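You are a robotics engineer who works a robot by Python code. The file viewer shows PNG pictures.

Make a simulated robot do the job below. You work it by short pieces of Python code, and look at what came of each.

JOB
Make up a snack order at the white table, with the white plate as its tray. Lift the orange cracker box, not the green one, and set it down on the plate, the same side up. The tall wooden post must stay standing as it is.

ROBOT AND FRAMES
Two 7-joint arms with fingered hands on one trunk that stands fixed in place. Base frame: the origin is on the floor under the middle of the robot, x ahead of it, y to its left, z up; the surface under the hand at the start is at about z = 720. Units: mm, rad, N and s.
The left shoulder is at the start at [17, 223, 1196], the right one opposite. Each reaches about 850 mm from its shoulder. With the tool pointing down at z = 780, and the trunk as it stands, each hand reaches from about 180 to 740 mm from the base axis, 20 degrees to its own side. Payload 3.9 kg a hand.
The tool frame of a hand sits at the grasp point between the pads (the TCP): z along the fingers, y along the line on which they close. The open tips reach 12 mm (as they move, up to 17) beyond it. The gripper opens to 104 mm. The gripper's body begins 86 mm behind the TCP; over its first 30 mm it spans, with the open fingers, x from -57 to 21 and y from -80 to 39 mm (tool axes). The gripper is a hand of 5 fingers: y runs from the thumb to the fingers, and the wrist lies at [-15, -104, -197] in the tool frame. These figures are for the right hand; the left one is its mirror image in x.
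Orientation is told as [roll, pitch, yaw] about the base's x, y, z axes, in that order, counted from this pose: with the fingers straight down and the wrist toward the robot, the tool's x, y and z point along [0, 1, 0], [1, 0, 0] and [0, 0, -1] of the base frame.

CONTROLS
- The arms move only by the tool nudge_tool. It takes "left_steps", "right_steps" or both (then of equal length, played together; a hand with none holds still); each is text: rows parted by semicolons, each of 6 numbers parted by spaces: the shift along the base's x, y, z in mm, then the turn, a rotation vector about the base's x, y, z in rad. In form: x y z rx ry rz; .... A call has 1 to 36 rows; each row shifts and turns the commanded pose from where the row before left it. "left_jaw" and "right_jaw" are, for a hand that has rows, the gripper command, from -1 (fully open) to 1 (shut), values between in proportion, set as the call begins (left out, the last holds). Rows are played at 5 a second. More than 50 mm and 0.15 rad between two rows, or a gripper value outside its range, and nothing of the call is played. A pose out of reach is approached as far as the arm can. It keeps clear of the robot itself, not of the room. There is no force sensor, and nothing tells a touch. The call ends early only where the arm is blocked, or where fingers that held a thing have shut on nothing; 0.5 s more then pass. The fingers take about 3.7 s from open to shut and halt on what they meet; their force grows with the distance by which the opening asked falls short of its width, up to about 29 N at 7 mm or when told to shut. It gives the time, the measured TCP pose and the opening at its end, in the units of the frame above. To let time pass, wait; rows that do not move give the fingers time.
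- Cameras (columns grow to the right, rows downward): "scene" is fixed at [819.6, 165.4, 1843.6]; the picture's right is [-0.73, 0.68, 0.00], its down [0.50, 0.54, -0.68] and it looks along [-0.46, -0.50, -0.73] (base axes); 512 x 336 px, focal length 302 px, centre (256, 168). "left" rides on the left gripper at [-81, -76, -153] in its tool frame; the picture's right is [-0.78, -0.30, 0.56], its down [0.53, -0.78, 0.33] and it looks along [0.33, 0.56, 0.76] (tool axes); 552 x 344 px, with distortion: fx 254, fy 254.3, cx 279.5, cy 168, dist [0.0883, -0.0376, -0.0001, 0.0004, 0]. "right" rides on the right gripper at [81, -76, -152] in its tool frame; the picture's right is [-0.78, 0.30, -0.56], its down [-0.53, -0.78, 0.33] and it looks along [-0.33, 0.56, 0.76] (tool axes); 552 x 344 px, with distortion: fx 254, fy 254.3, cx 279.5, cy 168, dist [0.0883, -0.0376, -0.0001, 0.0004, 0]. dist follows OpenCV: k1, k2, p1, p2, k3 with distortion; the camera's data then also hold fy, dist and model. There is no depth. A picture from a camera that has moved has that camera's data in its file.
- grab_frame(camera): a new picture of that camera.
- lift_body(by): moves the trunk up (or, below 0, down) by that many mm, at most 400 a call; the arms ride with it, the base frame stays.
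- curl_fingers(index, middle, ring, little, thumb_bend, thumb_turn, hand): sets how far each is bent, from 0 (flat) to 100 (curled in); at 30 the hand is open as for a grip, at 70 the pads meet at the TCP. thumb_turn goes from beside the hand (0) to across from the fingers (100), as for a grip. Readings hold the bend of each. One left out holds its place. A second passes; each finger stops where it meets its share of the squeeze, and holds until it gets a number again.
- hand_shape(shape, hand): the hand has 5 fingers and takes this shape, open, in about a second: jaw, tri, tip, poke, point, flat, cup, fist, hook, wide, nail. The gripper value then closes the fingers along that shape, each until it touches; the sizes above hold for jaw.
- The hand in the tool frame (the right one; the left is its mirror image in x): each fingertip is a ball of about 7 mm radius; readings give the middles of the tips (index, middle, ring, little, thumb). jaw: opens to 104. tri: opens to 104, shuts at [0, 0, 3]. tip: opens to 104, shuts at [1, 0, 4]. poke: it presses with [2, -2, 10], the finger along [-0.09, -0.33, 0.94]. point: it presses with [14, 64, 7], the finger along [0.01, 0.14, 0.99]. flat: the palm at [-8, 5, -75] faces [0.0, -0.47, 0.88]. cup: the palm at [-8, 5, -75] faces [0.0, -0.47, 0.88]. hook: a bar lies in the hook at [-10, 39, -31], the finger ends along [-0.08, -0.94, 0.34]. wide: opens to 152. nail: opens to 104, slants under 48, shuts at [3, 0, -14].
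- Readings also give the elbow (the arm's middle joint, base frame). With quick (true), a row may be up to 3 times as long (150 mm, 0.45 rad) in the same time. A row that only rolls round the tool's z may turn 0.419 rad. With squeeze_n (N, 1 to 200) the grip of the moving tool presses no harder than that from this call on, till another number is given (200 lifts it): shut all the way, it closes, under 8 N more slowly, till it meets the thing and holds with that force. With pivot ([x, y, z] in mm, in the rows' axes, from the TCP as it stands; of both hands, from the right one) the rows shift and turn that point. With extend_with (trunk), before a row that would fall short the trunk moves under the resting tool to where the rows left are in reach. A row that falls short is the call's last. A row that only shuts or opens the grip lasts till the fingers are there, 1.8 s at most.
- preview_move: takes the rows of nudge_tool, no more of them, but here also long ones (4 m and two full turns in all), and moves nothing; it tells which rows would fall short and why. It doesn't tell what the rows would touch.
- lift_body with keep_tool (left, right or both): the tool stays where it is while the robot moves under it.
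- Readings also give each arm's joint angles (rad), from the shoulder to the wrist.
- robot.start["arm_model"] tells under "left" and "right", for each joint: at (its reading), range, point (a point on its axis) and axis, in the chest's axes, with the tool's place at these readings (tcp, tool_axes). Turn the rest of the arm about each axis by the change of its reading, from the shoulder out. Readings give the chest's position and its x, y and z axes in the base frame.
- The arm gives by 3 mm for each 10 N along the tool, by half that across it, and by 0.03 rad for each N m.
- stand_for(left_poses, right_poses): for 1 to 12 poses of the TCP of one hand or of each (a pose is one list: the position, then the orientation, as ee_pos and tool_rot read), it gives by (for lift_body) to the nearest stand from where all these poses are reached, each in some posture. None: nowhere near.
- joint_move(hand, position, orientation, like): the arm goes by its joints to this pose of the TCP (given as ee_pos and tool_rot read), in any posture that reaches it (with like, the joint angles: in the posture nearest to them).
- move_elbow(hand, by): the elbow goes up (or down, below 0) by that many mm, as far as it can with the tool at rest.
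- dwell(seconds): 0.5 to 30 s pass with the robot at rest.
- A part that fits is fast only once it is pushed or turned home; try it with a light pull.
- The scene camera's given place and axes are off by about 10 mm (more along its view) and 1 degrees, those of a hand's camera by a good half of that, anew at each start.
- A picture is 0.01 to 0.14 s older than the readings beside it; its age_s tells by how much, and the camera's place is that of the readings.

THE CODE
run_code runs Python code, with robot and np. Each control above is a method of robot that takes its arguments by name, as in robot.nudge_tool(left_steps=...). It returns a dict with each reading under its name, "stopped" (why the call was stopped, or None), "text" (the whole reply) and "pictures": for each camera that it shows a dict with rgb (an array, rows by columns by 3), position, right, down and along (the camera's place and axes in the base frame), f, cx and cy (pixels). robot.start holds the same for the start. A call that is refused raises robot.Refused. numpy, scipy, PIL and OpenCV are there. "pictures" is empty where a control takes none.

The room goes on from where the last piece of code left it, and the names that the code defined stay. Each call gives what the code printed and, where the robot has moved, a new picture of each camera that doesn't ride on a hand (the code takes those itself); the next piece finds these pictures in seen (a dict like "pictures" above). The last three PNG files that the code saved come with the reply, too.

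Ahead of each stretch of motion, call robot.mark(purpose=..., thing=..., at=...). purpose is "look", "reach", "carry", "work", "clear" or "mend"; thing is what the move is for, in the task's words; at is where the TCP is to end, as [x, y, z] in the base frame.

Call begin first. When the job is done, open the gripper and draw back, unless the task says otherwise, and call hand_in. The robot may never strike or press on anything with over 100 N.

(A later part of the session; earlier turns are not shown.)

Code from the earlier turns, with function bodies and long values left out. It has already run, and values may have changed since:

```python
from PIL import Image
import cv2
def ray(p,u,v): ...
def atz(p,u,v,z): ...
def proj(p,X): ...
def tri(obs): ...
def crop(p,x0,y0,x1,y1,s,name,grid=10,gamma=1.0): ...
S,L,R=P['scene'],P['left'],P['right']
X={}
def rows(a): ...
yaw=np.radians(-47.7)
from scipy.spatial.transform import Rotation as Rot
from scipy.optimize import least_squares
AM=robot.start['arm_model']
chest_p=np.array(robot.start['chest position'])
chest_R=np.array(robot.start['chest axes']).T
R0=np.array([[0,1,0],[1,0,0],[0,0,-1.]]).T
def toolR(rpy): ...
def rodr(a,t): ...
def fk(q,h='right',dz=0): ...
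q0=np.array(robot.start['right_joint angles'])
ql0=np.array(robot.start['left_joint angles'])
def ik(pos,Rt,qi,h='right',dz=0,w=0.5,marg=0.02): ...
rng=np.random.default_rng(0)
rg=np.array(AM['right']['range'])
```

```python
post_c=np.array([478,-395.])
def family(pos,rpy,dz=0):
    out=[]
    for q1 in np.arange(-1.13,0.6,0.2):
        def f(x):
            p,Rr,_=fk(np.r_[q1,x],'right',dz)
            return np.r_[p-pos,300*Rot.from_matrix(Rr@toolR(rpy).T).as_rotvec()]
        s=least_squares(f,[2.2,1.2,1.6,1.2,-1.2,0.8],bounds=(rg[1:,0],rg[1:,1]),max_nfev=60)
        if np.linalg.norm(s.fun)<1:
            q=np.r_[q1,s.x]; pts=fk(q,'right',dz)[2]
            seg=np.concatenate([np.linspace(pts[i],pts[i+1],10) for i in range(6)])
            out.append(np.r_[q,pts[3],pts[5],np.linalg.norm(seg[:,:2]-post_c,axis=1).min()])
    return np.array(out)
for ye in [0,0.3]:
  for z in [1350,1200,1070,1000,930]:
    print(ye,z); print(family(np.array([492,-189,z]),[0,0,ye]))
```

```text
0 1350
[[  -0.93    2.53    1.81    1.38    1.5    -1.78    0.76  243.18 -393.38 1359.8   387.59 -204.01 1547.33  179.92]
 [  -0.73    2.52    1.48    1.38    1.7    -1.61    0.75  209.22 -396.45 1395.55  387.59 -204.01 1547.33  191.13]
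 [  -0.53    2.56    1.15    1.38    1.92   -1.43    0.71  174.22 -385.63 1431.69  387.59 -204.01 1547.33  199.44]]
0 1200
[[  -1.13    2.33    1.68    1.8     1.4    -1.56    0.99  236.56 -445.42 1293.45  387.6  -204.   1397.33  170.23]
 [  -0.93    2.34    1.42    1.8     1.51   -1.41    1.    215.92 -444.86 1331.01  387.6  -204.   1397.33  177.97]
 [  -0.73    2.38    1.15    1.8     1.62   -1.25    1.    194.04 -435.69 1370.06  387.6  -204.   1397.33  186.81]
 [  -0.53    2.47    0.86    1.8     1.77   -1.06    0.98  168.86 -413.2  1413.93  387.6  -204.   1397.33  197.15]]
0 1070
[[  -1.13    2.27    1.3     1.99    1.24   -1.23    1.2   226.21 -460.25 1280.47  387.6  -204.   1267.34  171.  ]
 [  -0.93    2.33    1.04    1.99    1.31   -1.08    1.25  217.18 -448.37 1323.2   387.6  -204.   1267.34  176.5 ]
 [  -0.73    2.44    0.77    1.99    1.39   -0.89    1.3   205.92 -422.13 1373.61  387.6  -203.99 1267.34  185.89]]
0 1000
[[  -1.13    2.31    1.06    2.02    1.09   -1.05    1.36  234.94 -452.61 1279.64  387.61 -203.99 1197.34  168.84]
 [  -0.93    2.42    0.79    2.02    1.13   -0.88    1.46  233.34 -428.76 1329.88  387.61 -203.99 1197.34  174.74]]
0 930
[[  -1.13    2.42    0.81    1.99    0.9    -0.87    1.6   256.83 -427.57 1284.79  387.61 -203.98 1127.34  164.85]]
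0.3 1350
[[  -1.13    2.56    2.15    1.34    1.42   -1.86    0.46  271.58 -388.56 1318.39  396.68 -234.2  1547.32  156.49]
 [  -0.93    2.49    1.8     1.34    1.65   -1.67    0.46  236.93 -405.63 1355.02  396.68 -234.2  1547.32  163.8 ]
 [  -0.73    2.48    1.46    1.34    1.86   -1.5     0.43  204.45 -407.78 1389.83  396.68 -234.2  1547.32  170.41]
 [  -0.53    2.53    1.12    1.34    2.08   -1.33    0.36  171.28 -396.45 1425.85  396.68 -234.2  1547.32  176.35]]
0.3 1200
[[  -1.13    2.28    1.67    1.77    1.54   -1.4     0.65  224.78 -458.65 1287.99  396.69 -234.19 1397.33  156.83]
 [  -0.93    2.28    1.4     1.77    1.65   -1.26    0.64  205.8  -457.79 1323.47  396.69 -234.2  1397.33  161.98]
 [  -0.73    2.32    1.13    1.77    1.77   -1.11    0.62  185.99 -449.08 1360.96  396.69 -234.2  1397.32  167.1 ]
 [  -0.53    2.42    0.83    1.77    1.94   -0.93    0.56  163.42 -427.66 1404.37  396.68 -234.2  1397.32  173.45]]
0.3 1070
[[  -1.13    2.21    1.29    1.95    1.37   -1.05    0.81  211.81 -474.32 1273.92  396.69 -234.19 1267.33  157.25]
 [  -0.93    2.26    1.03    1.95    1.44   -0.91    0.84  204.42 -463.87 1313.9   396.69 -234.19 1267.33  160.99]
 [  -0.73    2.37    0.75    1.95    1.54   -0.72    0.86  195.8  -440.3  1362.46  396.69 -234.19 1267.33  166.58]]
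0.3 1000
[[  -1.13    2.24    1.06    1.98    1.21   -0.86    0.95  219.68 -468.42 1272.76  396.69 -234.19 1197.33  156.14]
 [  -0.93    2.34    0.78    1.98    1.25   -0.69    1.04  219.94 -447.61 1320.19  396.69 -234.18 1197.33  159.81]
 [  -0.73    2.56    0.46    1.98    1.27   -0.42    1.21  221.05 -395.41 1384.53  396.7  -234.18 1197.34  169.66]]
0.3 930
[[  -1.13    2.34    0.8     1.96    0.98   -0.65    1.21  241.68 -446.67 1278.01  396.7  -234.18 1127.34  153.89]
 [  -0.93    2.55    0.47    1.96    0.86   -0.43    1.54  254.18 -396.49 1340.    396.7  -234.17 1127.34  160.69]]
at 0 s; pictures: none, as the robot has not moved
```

```python
def ease(n):
    w=np.sin(np.pi*(np.arange(n)+.5)/n)**0.6; return w/w.sum()
def line(d,rv,n): return np.outer(ease(n),np.r_[d,rv])
tgt=np.array([496,-407,1378.])
robot.mark(purpose='reach',thing='orange cracker box',at=[496,-407,1318])
r=robot.hand_shape(shape='wide',hand='right'); print(r['right_fingertips'],r['right_width'],r['right_bend'])
a=line(tgt-np.array(r['right_ee_pos']),[0,0,yaw],8); print(a)
r=robot.nudge_tool(right_steps=rows(a)); print(r['text'])
r1=r
R1=robot.grab_frame(camera='right')['pictures']['right']; S1=robot.grab_frame(camera='scene')['pictures']['scene']; L1=robot.grab_frame(camera='left')['pictures']['left']
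crop(R1,0,0,552,344,3,'a.png',grid=20)
crop(S1,150,50,270,175,8,'b.png')
```

```text
[[6.0, 82.0, -13.2], [-11.9, 81.4, -11.3], [-27.9, 79.7, -12.3], [-45.3, 74.4, -33.5], [-1.2, -83.1, -13.6]] 149.6 [14.0, 17.0, 16.0, 5.0, 0.0, 100.0]
[[  8.9    4.08  -4.22   0.     0.    -0.05]
 [ 16.67   7.65  -7.91   0.     0.    -0.1 ]
 [ 21.23   9.75 -10.08   0.     0.    -0.13]
 [ 23.45  10.76 -11.13   0.     0.    -0.14]
 [ 23.45  10.76 -11.13   0.     0.    -0.14]
 [ 21.23   9.75 -10.08   0.     0.    -0.13]
 [ 16.67   7.65  -7.91   0.     0.    -0.1 ]
 [  8.9    4.08  -4.22   0.     0.    -0.05]]
time_s: 3.6
left_ee_pos: [301.0, -15.6, 1494.5]
left_tool_rot: [0.002, 0.002, 0.003]
left_width: 103.4
left_shape: jaw
left_bend: [30.0, 30.0, 30.0, 30.0, 30.0, 97.0]
left_fingertips: [[-5.8, 58.2, 2.7], [10.0, 58.8, 4.3], [27.7, 60.1, 0.1], [43.1, 56.8, -19.5], [-0.5, -58.7, 2.1]]
left_joint angles: [2.721, 0.07, -1.368, 0.995, 1.876, -2.012, 1.044]
left_elbow: [157.8, 227.4, 1490.0]
right_ee_pos: [497.0, -403.9, 1378.7]
right_tool_rot: [-0.001, -0.001, -0.83]
right_width: 150.9
right_shape: wide
right_bend: [14.0, 16.0, 12.0, 0.0, 0.0, 100.0]
right_fingertips: [[5.8, 83.4, -13.8], [-11.1, 83.3, -13.8], [-27.9, 83.6, -16.7], [-46.2, 78.1, -38.8], [0.3, -83.6, -15.1]]
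right_joint angles: [-0.429, 2.539, 0.817, 1.07, 1.74, -1.662, 0.962]
right_elbow: [150.3, -395.6, 1439.1]
right joints allow a turn about the tool's z of: [0.349, -1.571]
trunk travel left (down, up): [-311.0, 81.0]
chest position: [-22.0, -1.1, 1196.0]
chest axes: [[0.9997, 0.0001, -0.0257], [0.0, 1.0, 0.0015], [0.0257, -0.0015, 0.9997]]
at 4 s; pictures: scene, a.png, b.png
```

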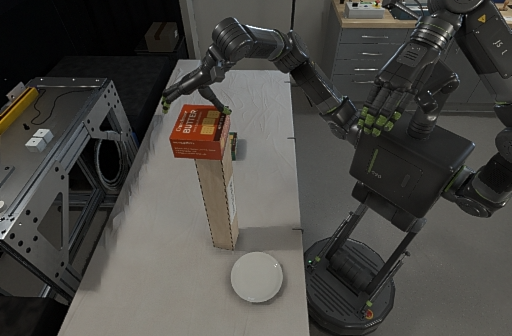

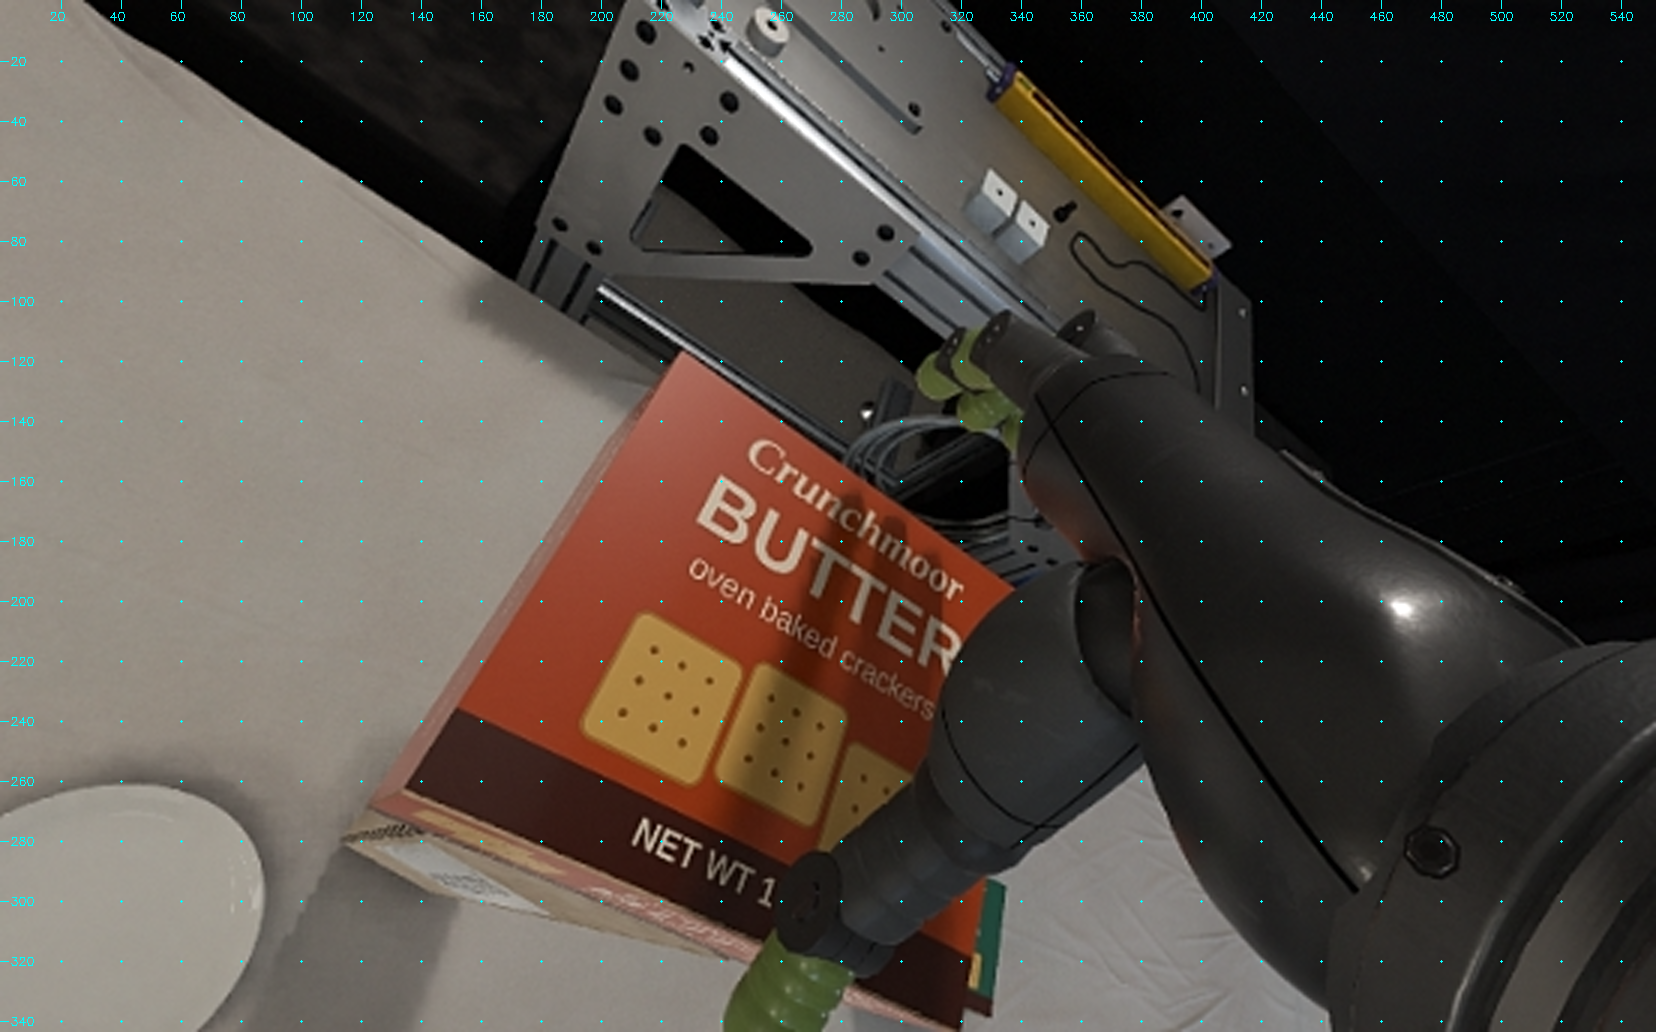

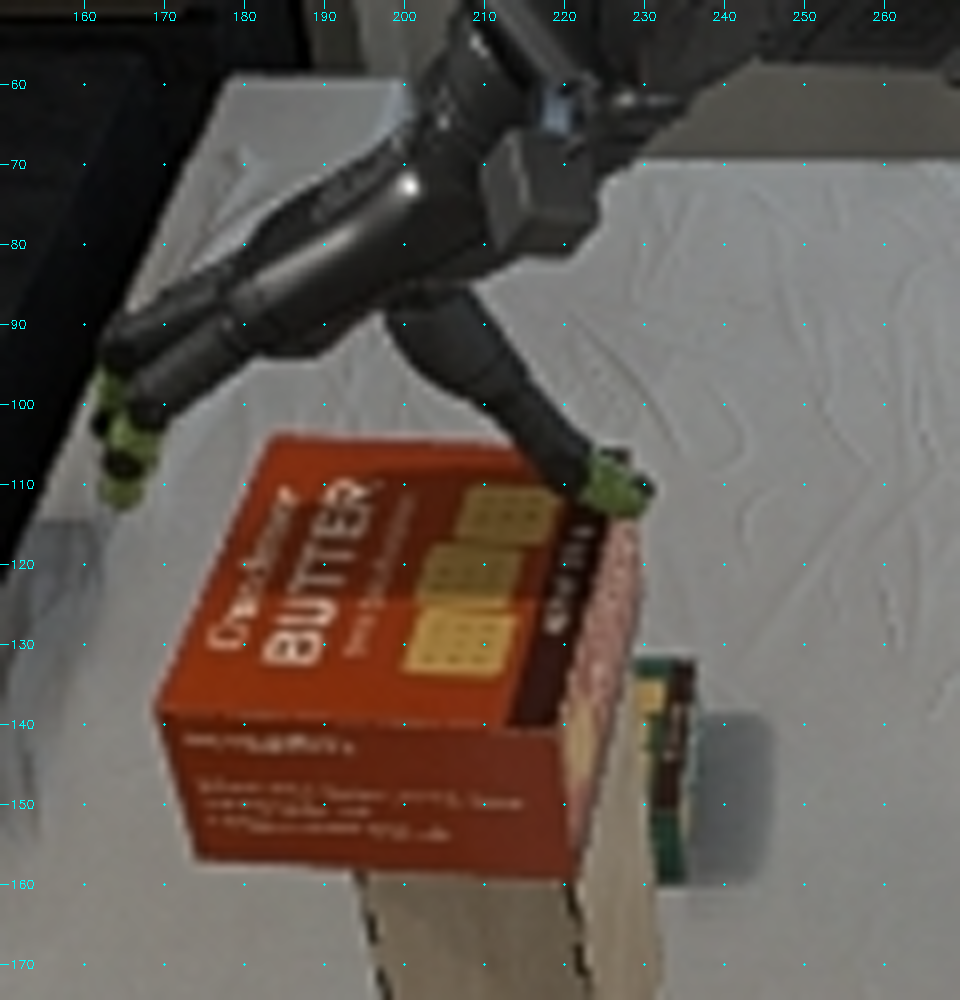

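```python
def tips(r,h='right'): return np.array(r[h+'_fingertips'])@toolR(r[h+'_tool_rot']).T+np.array(r[h+'_ee_pos'])
st=robot.start
print('S1',proj(S1,tips(r1))); print('R1',proj(R1,tips(r1)))
print('S0',proj(S,tips(st))); print('R0',proj(R,tips(st)))
print('S0 left',proj(S,tips(st,'left'))); print('L0',proj(L,tips(st,'left')))
crop(R1,110,100,345,344,5,'a.png')
crop(R,230,125,370,315,6,'b.png')
crop(S,185,30,250,85,14,'c.png')
```

```text
S1 [[163.78 105.66]
 [165.73 101.8 ]
 [167.22  97.12]
 [169.47  85.91]
 [229.4  107.24]]
R1 [[312.69 124.7 ]
 [326.84 136.17]
 [342.79 145.39]
 [377.31 151.9 ]
 [245.43 367.75]]
S0 [[206.83  67.72]
 [202.7   65.78]
 [198.8   62.08]
 [195.25  53.16]
 [238.71  52.53]]
R0 [[294.57 152.71]
 [309.12 163.36]
 [326.22 172.5 ]
 [354.08 176.29]
 [252.26 305.11]]
S0 left [[369.73 120.22]
 [376.75 124.95]
 [385.66 127.97]
 [398.14 122.5 ]
 [404.1   96.81]]
L0 [[266.69 154.78]
 [254.   164.83]
 [235.97 172.75]
 [207.6  178.06]
 [311.85 306.46]]
at 4 s; pictures: a.png, b.png, c.png
```

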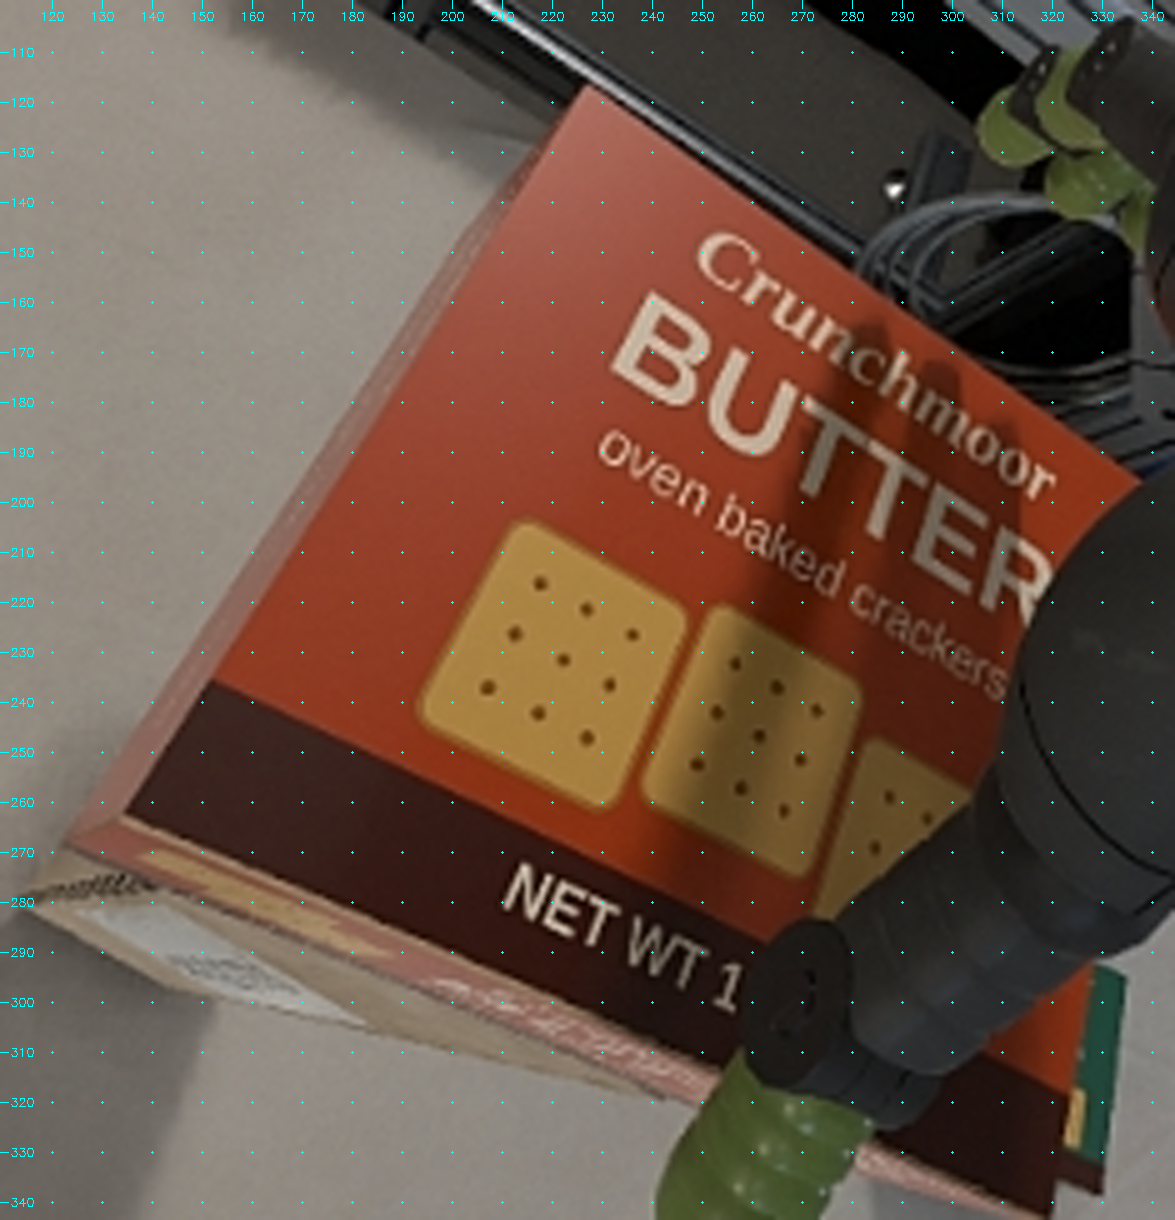

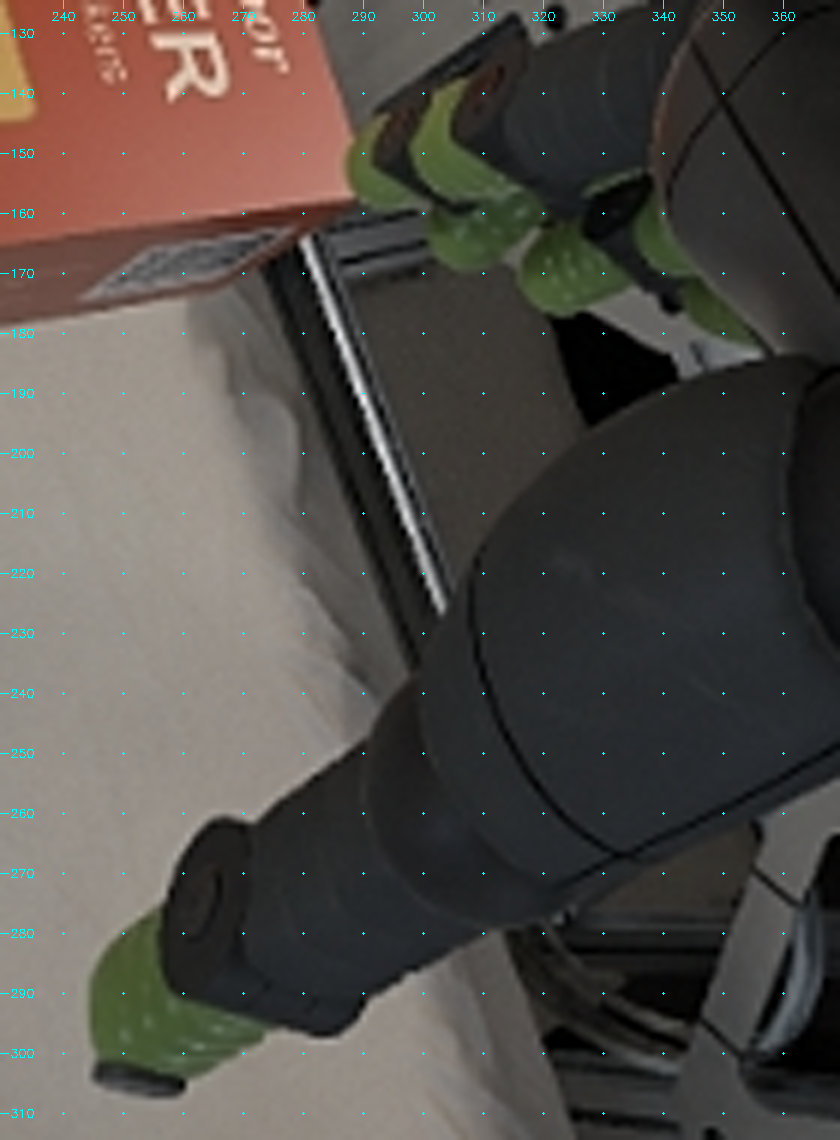

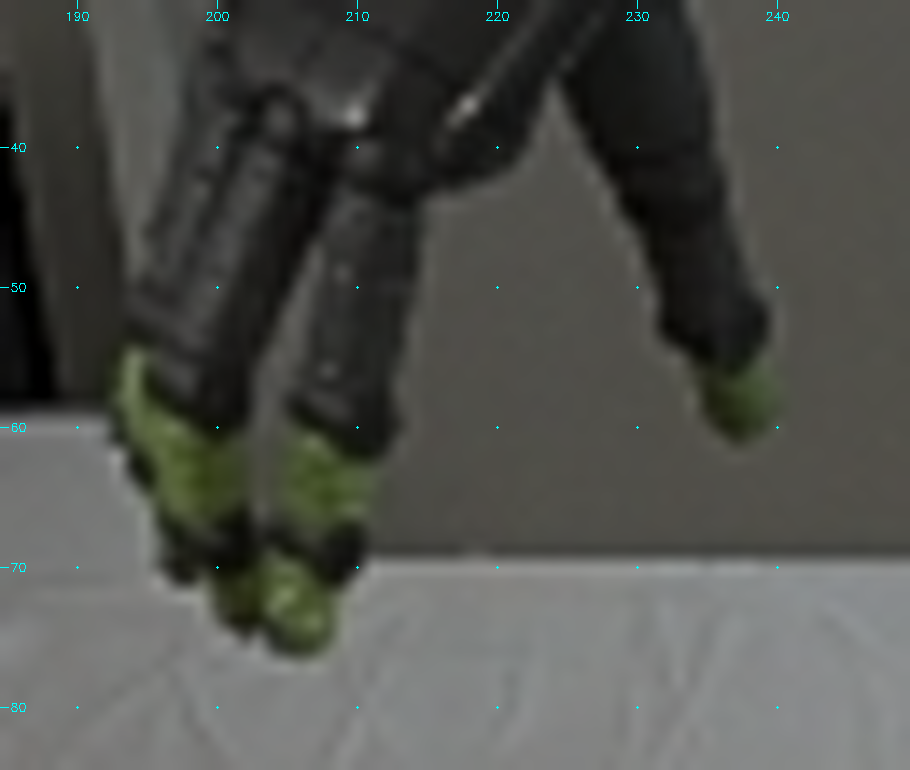

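```python
def adj(p,e):
    A=np.array([p['right'],p['down'],p['along']]).T
    q=dict(p); q['position']=p['position']+A@e[:3]
    B=A@Rot.from_rotvec(e[3:]).as_matrix()
    q['right'],q['down'],q['along']=B.T
    return q
views={'S':(S,'s'),'R0':(R,'r'),'R1':(R1,'r'),'L0':(L,'l')}
t0,t1,tl=tips(st),tips(r1),tips(st,'left')
known=[('S',t0[0],(206,73.6),1.0),('S',t0[1],(202,72),1.2),('S',t0[4],(237.5,58.3),1.0),('S',t1[0],(164.5,110.3),1.0),('S',t1[4],(228.3,111.5),1.5),
('R0',t0[0],(294,152.5),1.5),('R0',t0[1],(307,162.7),1.5),('R0',t0[2],(323,170.5),2),('R0',t0[4],(254,298),5),('R1',t1[0],(312,125.8),1.5),('R1',t1[1],(325.3,137),1.5),
('L0',tl[0],(268.5,154),2),('L0',tl[1],(254,166),2),('L0',tl[2],(237,173.5),2),('S',tl[1],(376,132),3)][:-1]
boxobs=[('A','S',(183.3,103.7),.6),('B','S',(228,105.5),.6),('C','S',(219.3,140.5),.6),('D','S',(168.7,138.3),.6),('Cb','S',(221.3,159.5),.6),('Db','S',(173.8,157),.6),
('B','R0',(197.3,169.5),.6),('C','R0',(163,43.3),.6),('D','R0',(259.5,60.5),.6),('A','R0',(291.5,157.3),2),('Cb','R0',(151.5,78),.8),('Bb','R0',(180,187),.8),('Cb','L0',(491,10.3),.7),
('D','R1',(227.2,116.5),.6),('C','R1',(134,262.3),.6),('Cb','R1',(122,268),1),('B','R1',(320,343.5),1)]
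free={'cr1':[('S',(207,129.7),.7),('R0',(206.2,79.2),.4),('R1',(222.2,231.5),.4)],
'cr2':[('S',(208,121.6),.7),('R0',(217.3,105.3),.4),('R1',(261.3,246.7),.4)],
'postC':[('S',(232.8,250),1),('R0',(121.8,202),1),('L0',(496,160),1),('R1',(113.5,280.5),1.5)],
'postB':[('S',(238.7,232),1.5),('R0',(123.5,230.3),1),('L0',(535,168.5),1)]}
# plate rim edge points
def rim(p,c,angs,rr,z=735):
    g=p['rgb'].astype(float).mean(2); from scipy.ndimage import map_coordinates,gaussian_filter1d
    out=[]
    for a in angs:
        rs=np.arange(rr[0],rr[1],.5); uv=proj(p,np.c_[c[0]+rs*np.cos(a),c[1]+rs*np.sin(a),np.full(len(rs),z)])
        if uv.min()<1 or uv[:,0].max()>g.shape[1]-2 or uv[:,1].max()>g.shape[0]-2: continue
        v=gaussian_filter1d(map_coordinates(g,[uv[:,1],uv[:,0]],order=3),1.5,order=1)
        out.append(uv[np.argmin(v)])
    return np.array(out)
angs=np.linspace(0,2*np.pi,24,endpoint=False)
rims={k:rim(views[k][0],(492,-189),angs,(80,118)) for k in views}
sg={'A':(-1,1),'B':(-1,-1),'C':(1,-1),'D':(1,1)}
def corner(b,n):
    cx,cy,zt,ya,Lx,W,H=b
    ey=np.array([np.cos(ya),np.sin(ya),0]); ex=np.array([-np.sin(ya),np.cos(ya),0])
    s=sg[n[0]]; return np.array([cx,cy,zt-(H if len(n)>1 else 0)])+s[0]*ex*Lx/2+s[1]*ey*W/2
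def unpack(x):
    E={'s':x[0:6],'r':x[6:12],'l':x[12:18]}
    V={k:adj(p,E[c]) for k,(p,c) in views.items()}
    V['R0']=adj(V['R0'],x[18:24]); V['R1']=adj(V['R1'],x[24:30])
    return E,V,x[30:37],x[37:41],dict(zip(free,x[41:].reshape(-1,3)))
def res(x):
    E,V,b,pl,F=unpack(x)
    o=[x[0:3]/8,x[3:6]/.015,x[6:9]/4,x[9:12]/.008,x[12:15]/4,x[15:18]/.008,x[18:21]/1,x[21:24]/.002,x[24:27]/1,x[27:30]/.002]
    for v,Xp,uv,s in known: o.append((proj(V[v],Xp)[0]-uv)/s)
    for n,v,uv,s in boxobs: o.append((proj(V[v],corner(b,n))[0]-uv)/s)
    for n,ob in free.items():
        for v,uv,s in ob: o.append((proj(V[v],F[n])[0]-uv)/s)
    o.append([F['cr1'][2]-b[2],F['cr2'][2]-b[2],(F['postC'][2]+570-b[2]+b[6])/3,(F['postB'][2]+570-b[2]+b[6])/3])
    for v,uvs in rims.items():
        o.append([(np.linalg.norm(atz(V[v],*uv,pl[2])[:2]-pl[:2])-pl[3])/4 for uv in uvs])
    return np.concatenate(o)
x0=np.r_[np.zeros(30),496,-407,1346,yaw,150,128,60,492,-189,735,98,np.concatenate([X[k] for k in free])]
sol=least_squares(res,x0,loss='soft_l1',x_scale='jac')
E,V,bx,pl,F=unpack(sol.x)
sd=np.sqrt(np.diag(np.linalg.inv(sol.jac.T@sol.jac)))
np.set_printoptions(precision=3)
print(E,bx,sd[30:37],pl,sd[37:41],F,sol.cost,len(sol.fun),sep='\n'); print(np.round(sol.fun[:120],1))
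```

```text
{'s': array([  2.11 ,  -6.12 , -23.325,   0.   ,  -0.   ,   0.01 ]), 'r': array([ -0.987,   1.481, -12.336,   0.001,   0.003,   0.001]), 'l': array([-0.695, -0.793,  1.221, -0.001, -0.001, -0.001])}
[ 492.436 -407.125 1354.914   -0.836  151.305  131.057   66.397]
[0.962 1.221 1.21  0.006 1.079 1.057 1.394]
[ 496.072 -186.521  741.57    99.249]
[2.637 2.652 5.512 0.751]
{'cr1': array([ 500.799, -364.354, 1354.835]), 'cr2': array([ 477.842, -390.626, 1354.815]), 'postC': array([ 485.944, -337.381,  719.033]), 'postB': array([ 419.134, -386.524,  719.454])}
14.63795966554084
202
[ 0.3 -0.8 -2.9  0.  -0.   0.7 -0.2  0.4 -3.1  0.2  0.3  0.2 -0.2 -0.2  0.3 -0.2 -0.1 -0.2  0.5 -0.2 -0.  -0.2 -0.  -0.  -0.6  0.3 -0.2  0.2  0.1  0.1  0.6
 -0.2  0.4 -0.4 -0.1 -0.3  0.7  0.6  0.4  0.2 -0.2 -0.1  0.3 -0.2  0.3  0.3  0.1 -1.  -0.1 -0.2 -0.  -0.4 -0.4  0.6  0.5 -0.3 -0.1 -0.1 -0.4  0.  -0.2  0.2
 -0.2  0.5 -0.4 -0.1  0.5 -0.4  0.  -0.5  0.  -0.1 -0.2 -0.5 -0.4  0.1 -0.  -0.1  1.   0.8 -0.1  0.4 -0.1 -0.2 -0.3 -0.1  0.1  0.1  0.1 -0.2 -0.2  0.4 -0.1
  0.   0.4 -0.1 -0.1  0.2 -0.2 -0.2 -0.1 -0.   0.  -0.   0.2  0.1  0.1  0.7 -0.5 -0.1  0.3 -0.2 -0.8  0.5  0.2  0.5 -0.2  0.3 -0.1 -0.1]
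at 4 s; pictures: none, as the robot has not moved
```

```python
Rt=toolR(r1['right_tool_rot']); pt=np.array(r1['right_ee_pos'])
def onplane(p,uv,xt,Rt=Rt,pt=pt):
    o,d=ray(p,*uv); o=Rt.T@(o-pt); d=Rt.T@d
    return o+d*(xt-o[0])/d[0]
for uv in [(203,88),(208,95),(215,102),(221,108),(225,110),(228.3,111.5)]: print('thumb axis',onplane(V['S'],uv,0))
for uv in [(182,90),(175,95),(167,101),(165,105),(164.5,110.3)]: print('index axis',onplane(V['S'],uv,8))
crop(S1,150,70,245,125,14,'b.png',gamma=0.6)
crop(L1,380,0,552,120,6,'a.png')
```

```text
thumb axis [  0.    -24.824 -82.782]
thumb axis [ -0.    -34.753 -63.351]
thumb axis [  0.    -50.196 -43.423]
thumb axis [  0.    -63.89  -25.753]
thumb axis [  0.    -73.783 -19.994]
thumb axis [  0.    -82.051 -15.678]
index axis [  8.     25.768 -80.144]
index axis [  8.     46.235 -65.074]
index axis [  8.     70.666 -46.367]
index axis [  8.     78.704 -33.887]
index axis [  8.     83.9   -17.143]
at 4 s; pictures: b.png, a.png
```

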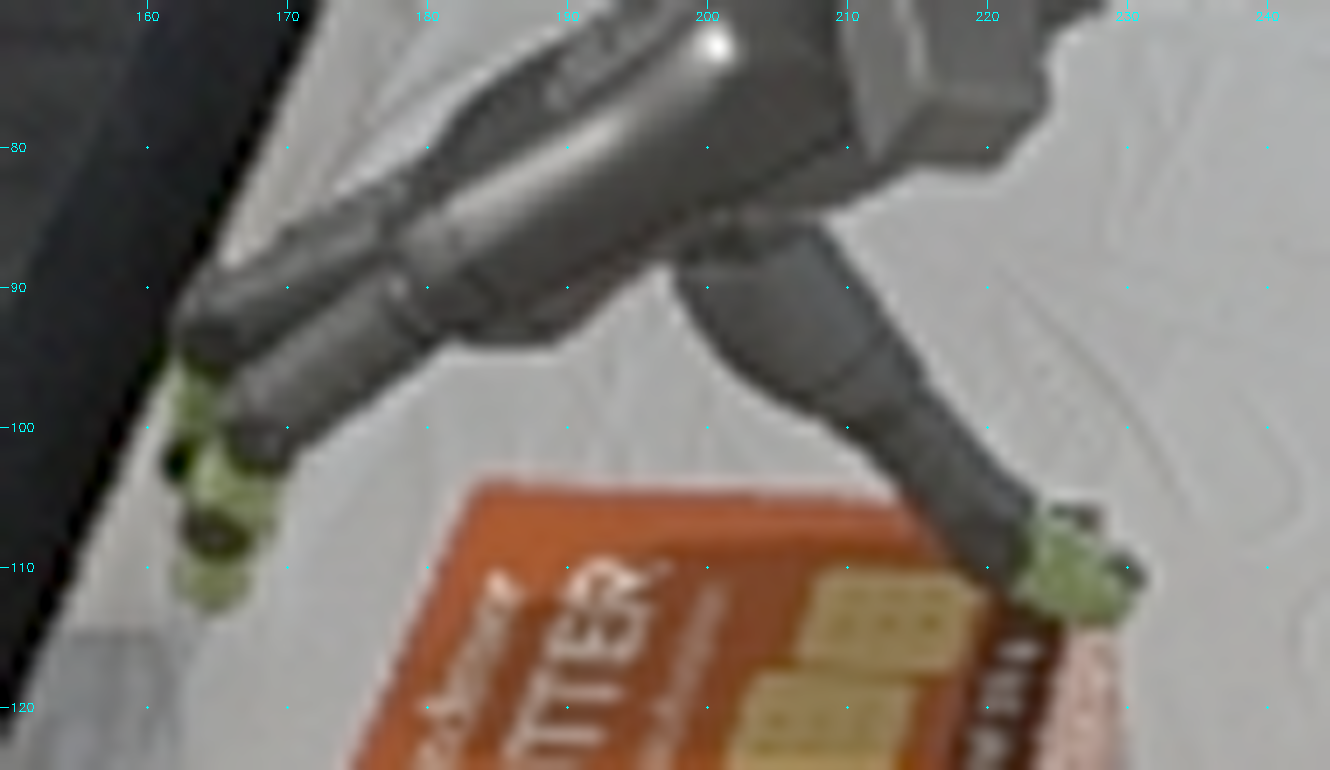

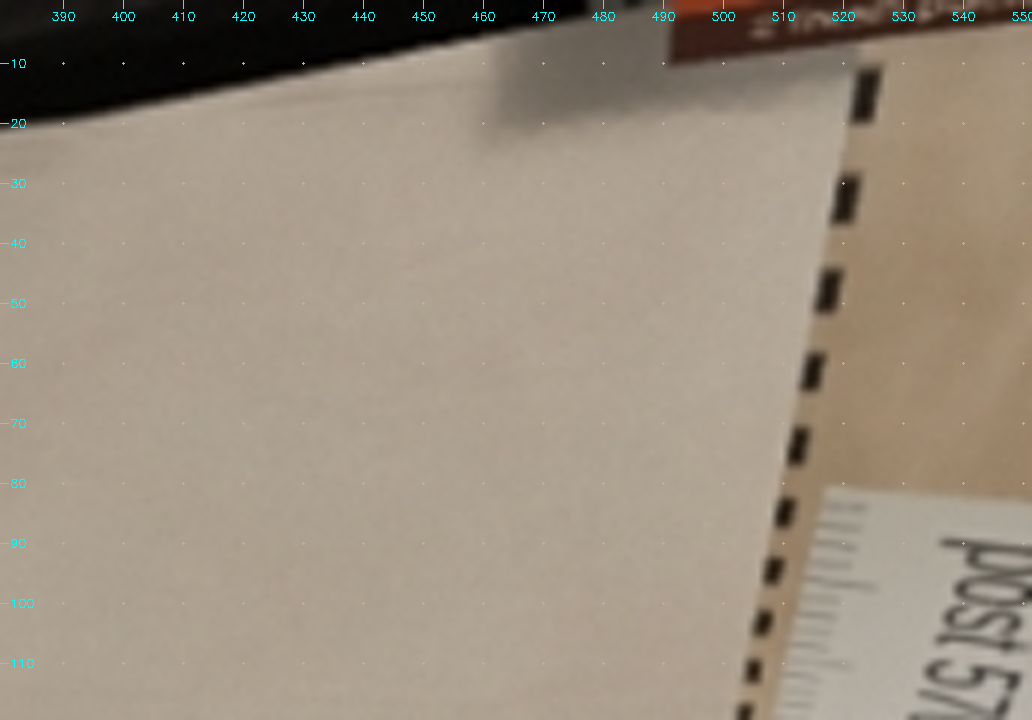

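```python
Rt0=toolR(st['right_tool_rot']); pt0=np.array(st['right_ee_pos'])
np.set_printoptions(precision=1)
for n,uv,xt in [('IPdisc',(263,275),9),('IP',(273,280),0),('dist',(257,293),0),('prox',(300,262),0),('prox2',(335,232),0)]: print('b30',n,onplane(V['R0'],uv,xt,Rt0,pt0))
for n,uv,xt in [('IPdisc',(269,300),9),('IP',(279,306),0),('dist',(260,335),0),('prox',(305,283),0),('prox2',(342,240),0)]: print('b0',n,onplane(V['R1'],uv,xt))
for n,uv in [('DIP',(295.5,147)),('PIP',(310,140))]: print('idx30',n,onplane(V['R0'],uv,15,Rt0,pt0))
for n,uv in [('DIP',(318,114.5)),('PIP',(332,110))]: print('idx14',n,onplane(V['R1'],uv,15))
def totool(Xw,Rt,pt): return Rt.T@(Xw-pt)
print(totool(tri([(V['S'],235.5,53),(V['R0'],273,280)])[0],Rt0,pt0), totool(tri([(V['S'],221,108),(V['R1'],279,306)])[0],Rt,pt))
print('idx DIP30',totool(tri([(V['S'],206.8,68.5),(V['R0'],302,153)])[0],Rt0,pt0),'PIP30',totool(tri([(V['S'],208.7,59.5),(V['R0'],316,148)])[0],Rt0,pt0))
# orthographic-like side views by mapping the pictures on the plane x=0
def sideview(p,Rt,pt,xt,name,s=5,yr=(-110,110),zr=(-100,70),gamma=.6):
    ys,zs=np.meshgrid(np.arange(*yr,1/s),np.arange(*zr,1/s))
    W=np.stack([np.full(ys.size,xt),ys.ravel(),zs.ravel()],1)@Rt.T+pt
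    uv=proj(p,W).astype(np.float32)
    im=cv2.remap(p['rgb'],uv[:,0].reshape(ys.shape),uv[:,1].reshape(ys.shape),cv2.INTER_CUBIC)
    im=np.ascontiguousarray((255*(im/255.)**gamma).astype(np.uint8))
    for y in range(yr[0]+10,yr[1],10):
        cv2.putText(im,str(y),((y-yr[0])*s-10,12),0,.35,(0,255,255),1)
        for z in range(zr[0]+10,zr[1],10): cv2.circle(im,((y-yr[0])*s,(z-zr[0])*s),1,(0,255,255),-1)
    for z in range(zr[0]+10,zr[1],10): cv2.putText(im,str(z),(2,(z-zr[0])*s+4),0,.35,(0,255,255),1)
    Image.fromarray(im).save(name)
sideview(V['R0'],Rt0,pt0,0,'a.png'); sideview(V['R1'],Rt,pt,0,'b.png'); sideview(adj(S1,E['s']),Rt,pt,3,'c.png')
```

```text
b30 IPdisc [  9.  -51.7 -18.2]
b30 IP [  0.  -51.  -15.7]
b30 dist [  0.  -58.8  -1.5]
b30 prox [  0.  -41.4 -38.3]
b30 prox2 [  0.  -26.8 -62.1]
b0 IPdisc [  9.  -63.5 -33.8]
b0 IP [  0.  -63.5 -30.4]
b0 dist [  0.  -77.9 -20. ]
b0 prox [  0.  -51.7 -48. ]
b0 prox2 [  0.  -31.2 -69.2]
idx30 DIP [ 15.   48.3 -14.8]
idx30 PIP [ 15.  45. -34.]
idx14 DIP [ 15.   74.3 -34.8]
idx14 PIP [ 15.   65.8 -52.7]
[  0.7 -51.4 -16.1] [ -6.  -62.3 -21.3]
idx DIP30 [ 3.9 53.2 -8.6] PIP30 [  6.2  44.8 -32. ]
at 4 s; pictures: a.png, b.png, c.png
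```

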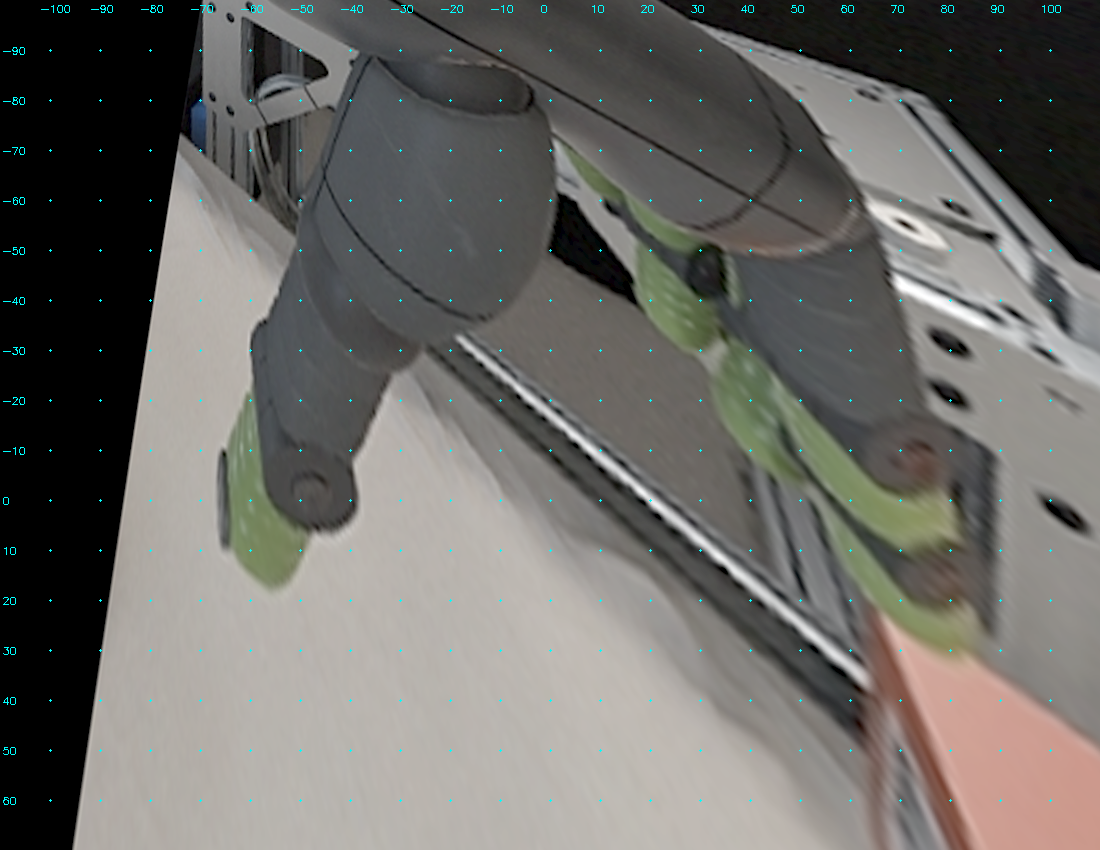

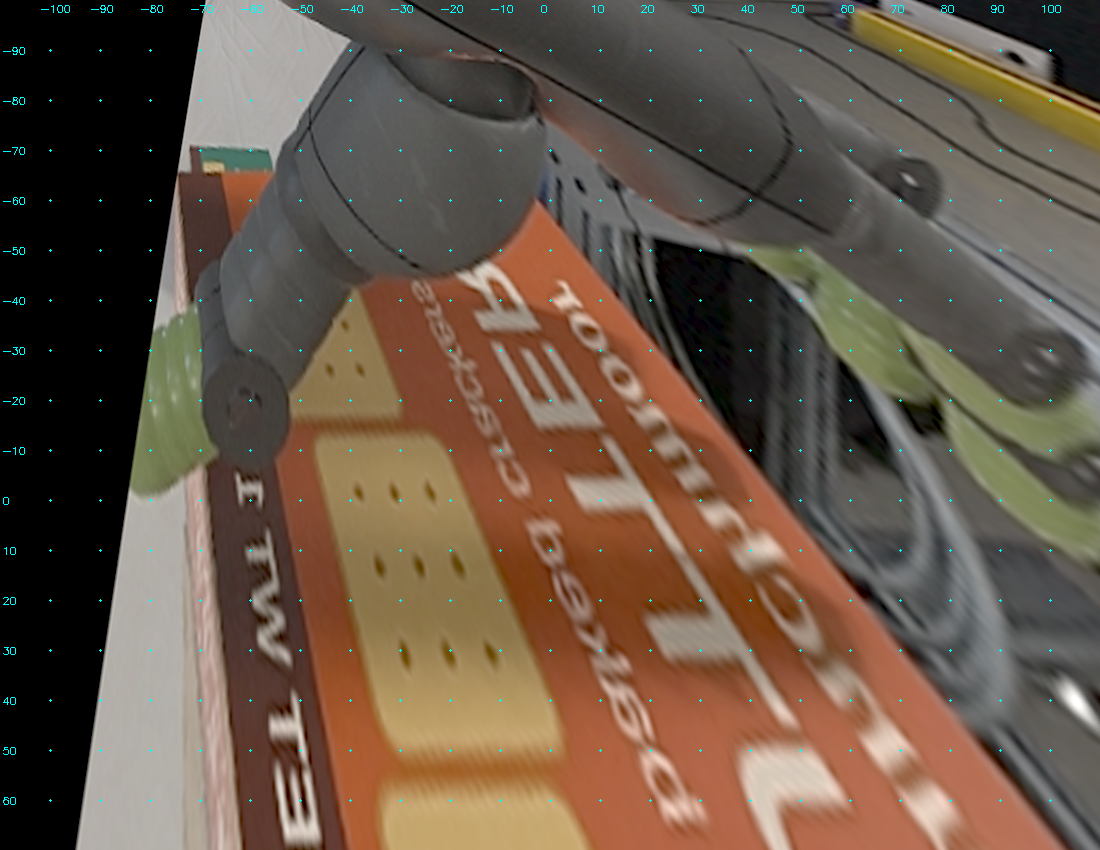

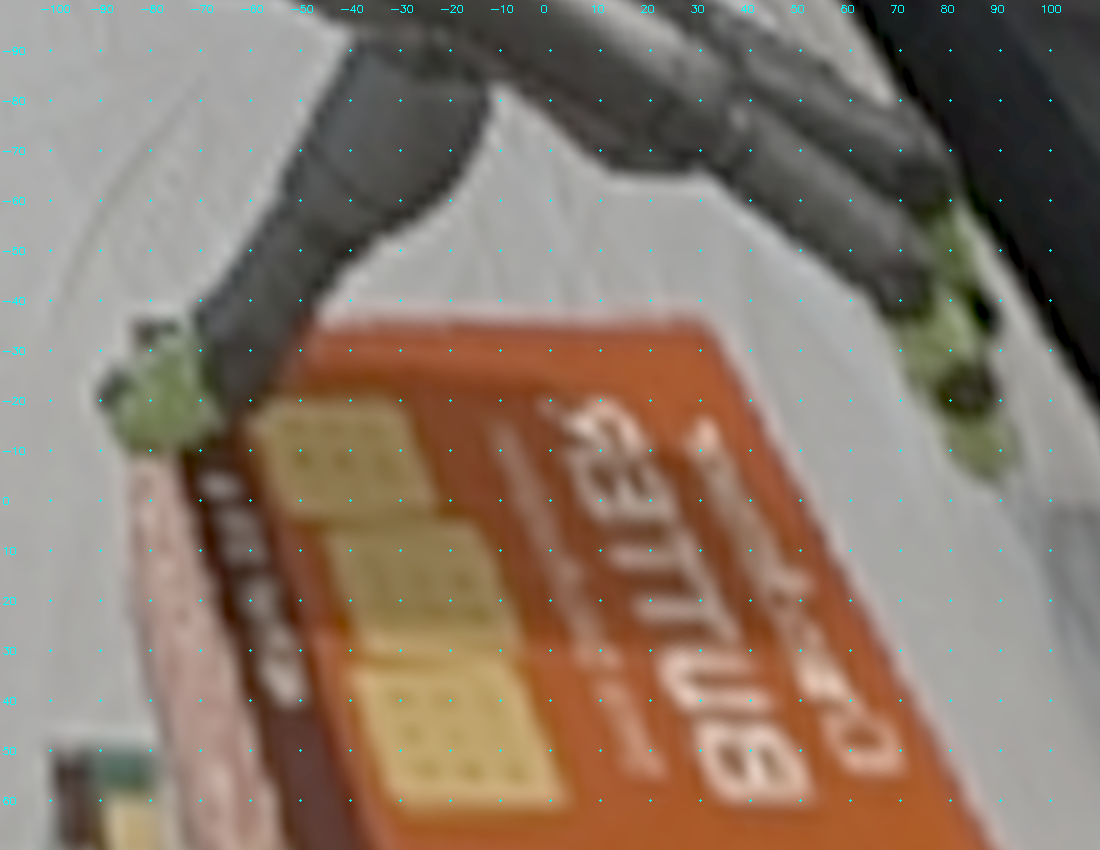

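```python
robot.mark(purpose='reach',thing='orange cracker box',at=[489,-400,1343])
r=robot.curl_fingers(thumb_bend=12,hand='right'); r2=r
for k in ['stopped','right_ee_pos','right_tool_rot','right_width','right_shape','right_bend','right_fingertips']: print(k,r[k])
R2=robot.grab_frame(camera='right')['pictures']['right']; S2=robot.grab_frame(camera='scene')['pictures']['scene']
Rt=toolR(r['right_tool_rot']); pt=np.array(r['right_ee_pos'])
crop(R2,110,100,400,344,4,'a.png')
sideview(adj(R2,E['r']),Rt,pt,0,'b.png'); sideview(adj(S2,E['s']),Rt,pt,3,'c.png')
```

```text
stopped None
right_ee_pos [496.8, -404.0, 1378.8]
right_tool_rot [0.001, -0.001, -0.83]
right_width 138.5
right_shape fingers
right_bend [14.0, 16.0, 12.0, 0.0, 19.0, 100.0]
right_fingertips [[5.8, 83.4, -13.8], [-11.1, 83.3, -13.8], [-27.9, 83.6, -16.7], [-46.2, 78.1, -38.8], [-19.1, -69.2, -5.1]]
at 5 s; pictures: scene, a.png, b.png, c.png
```

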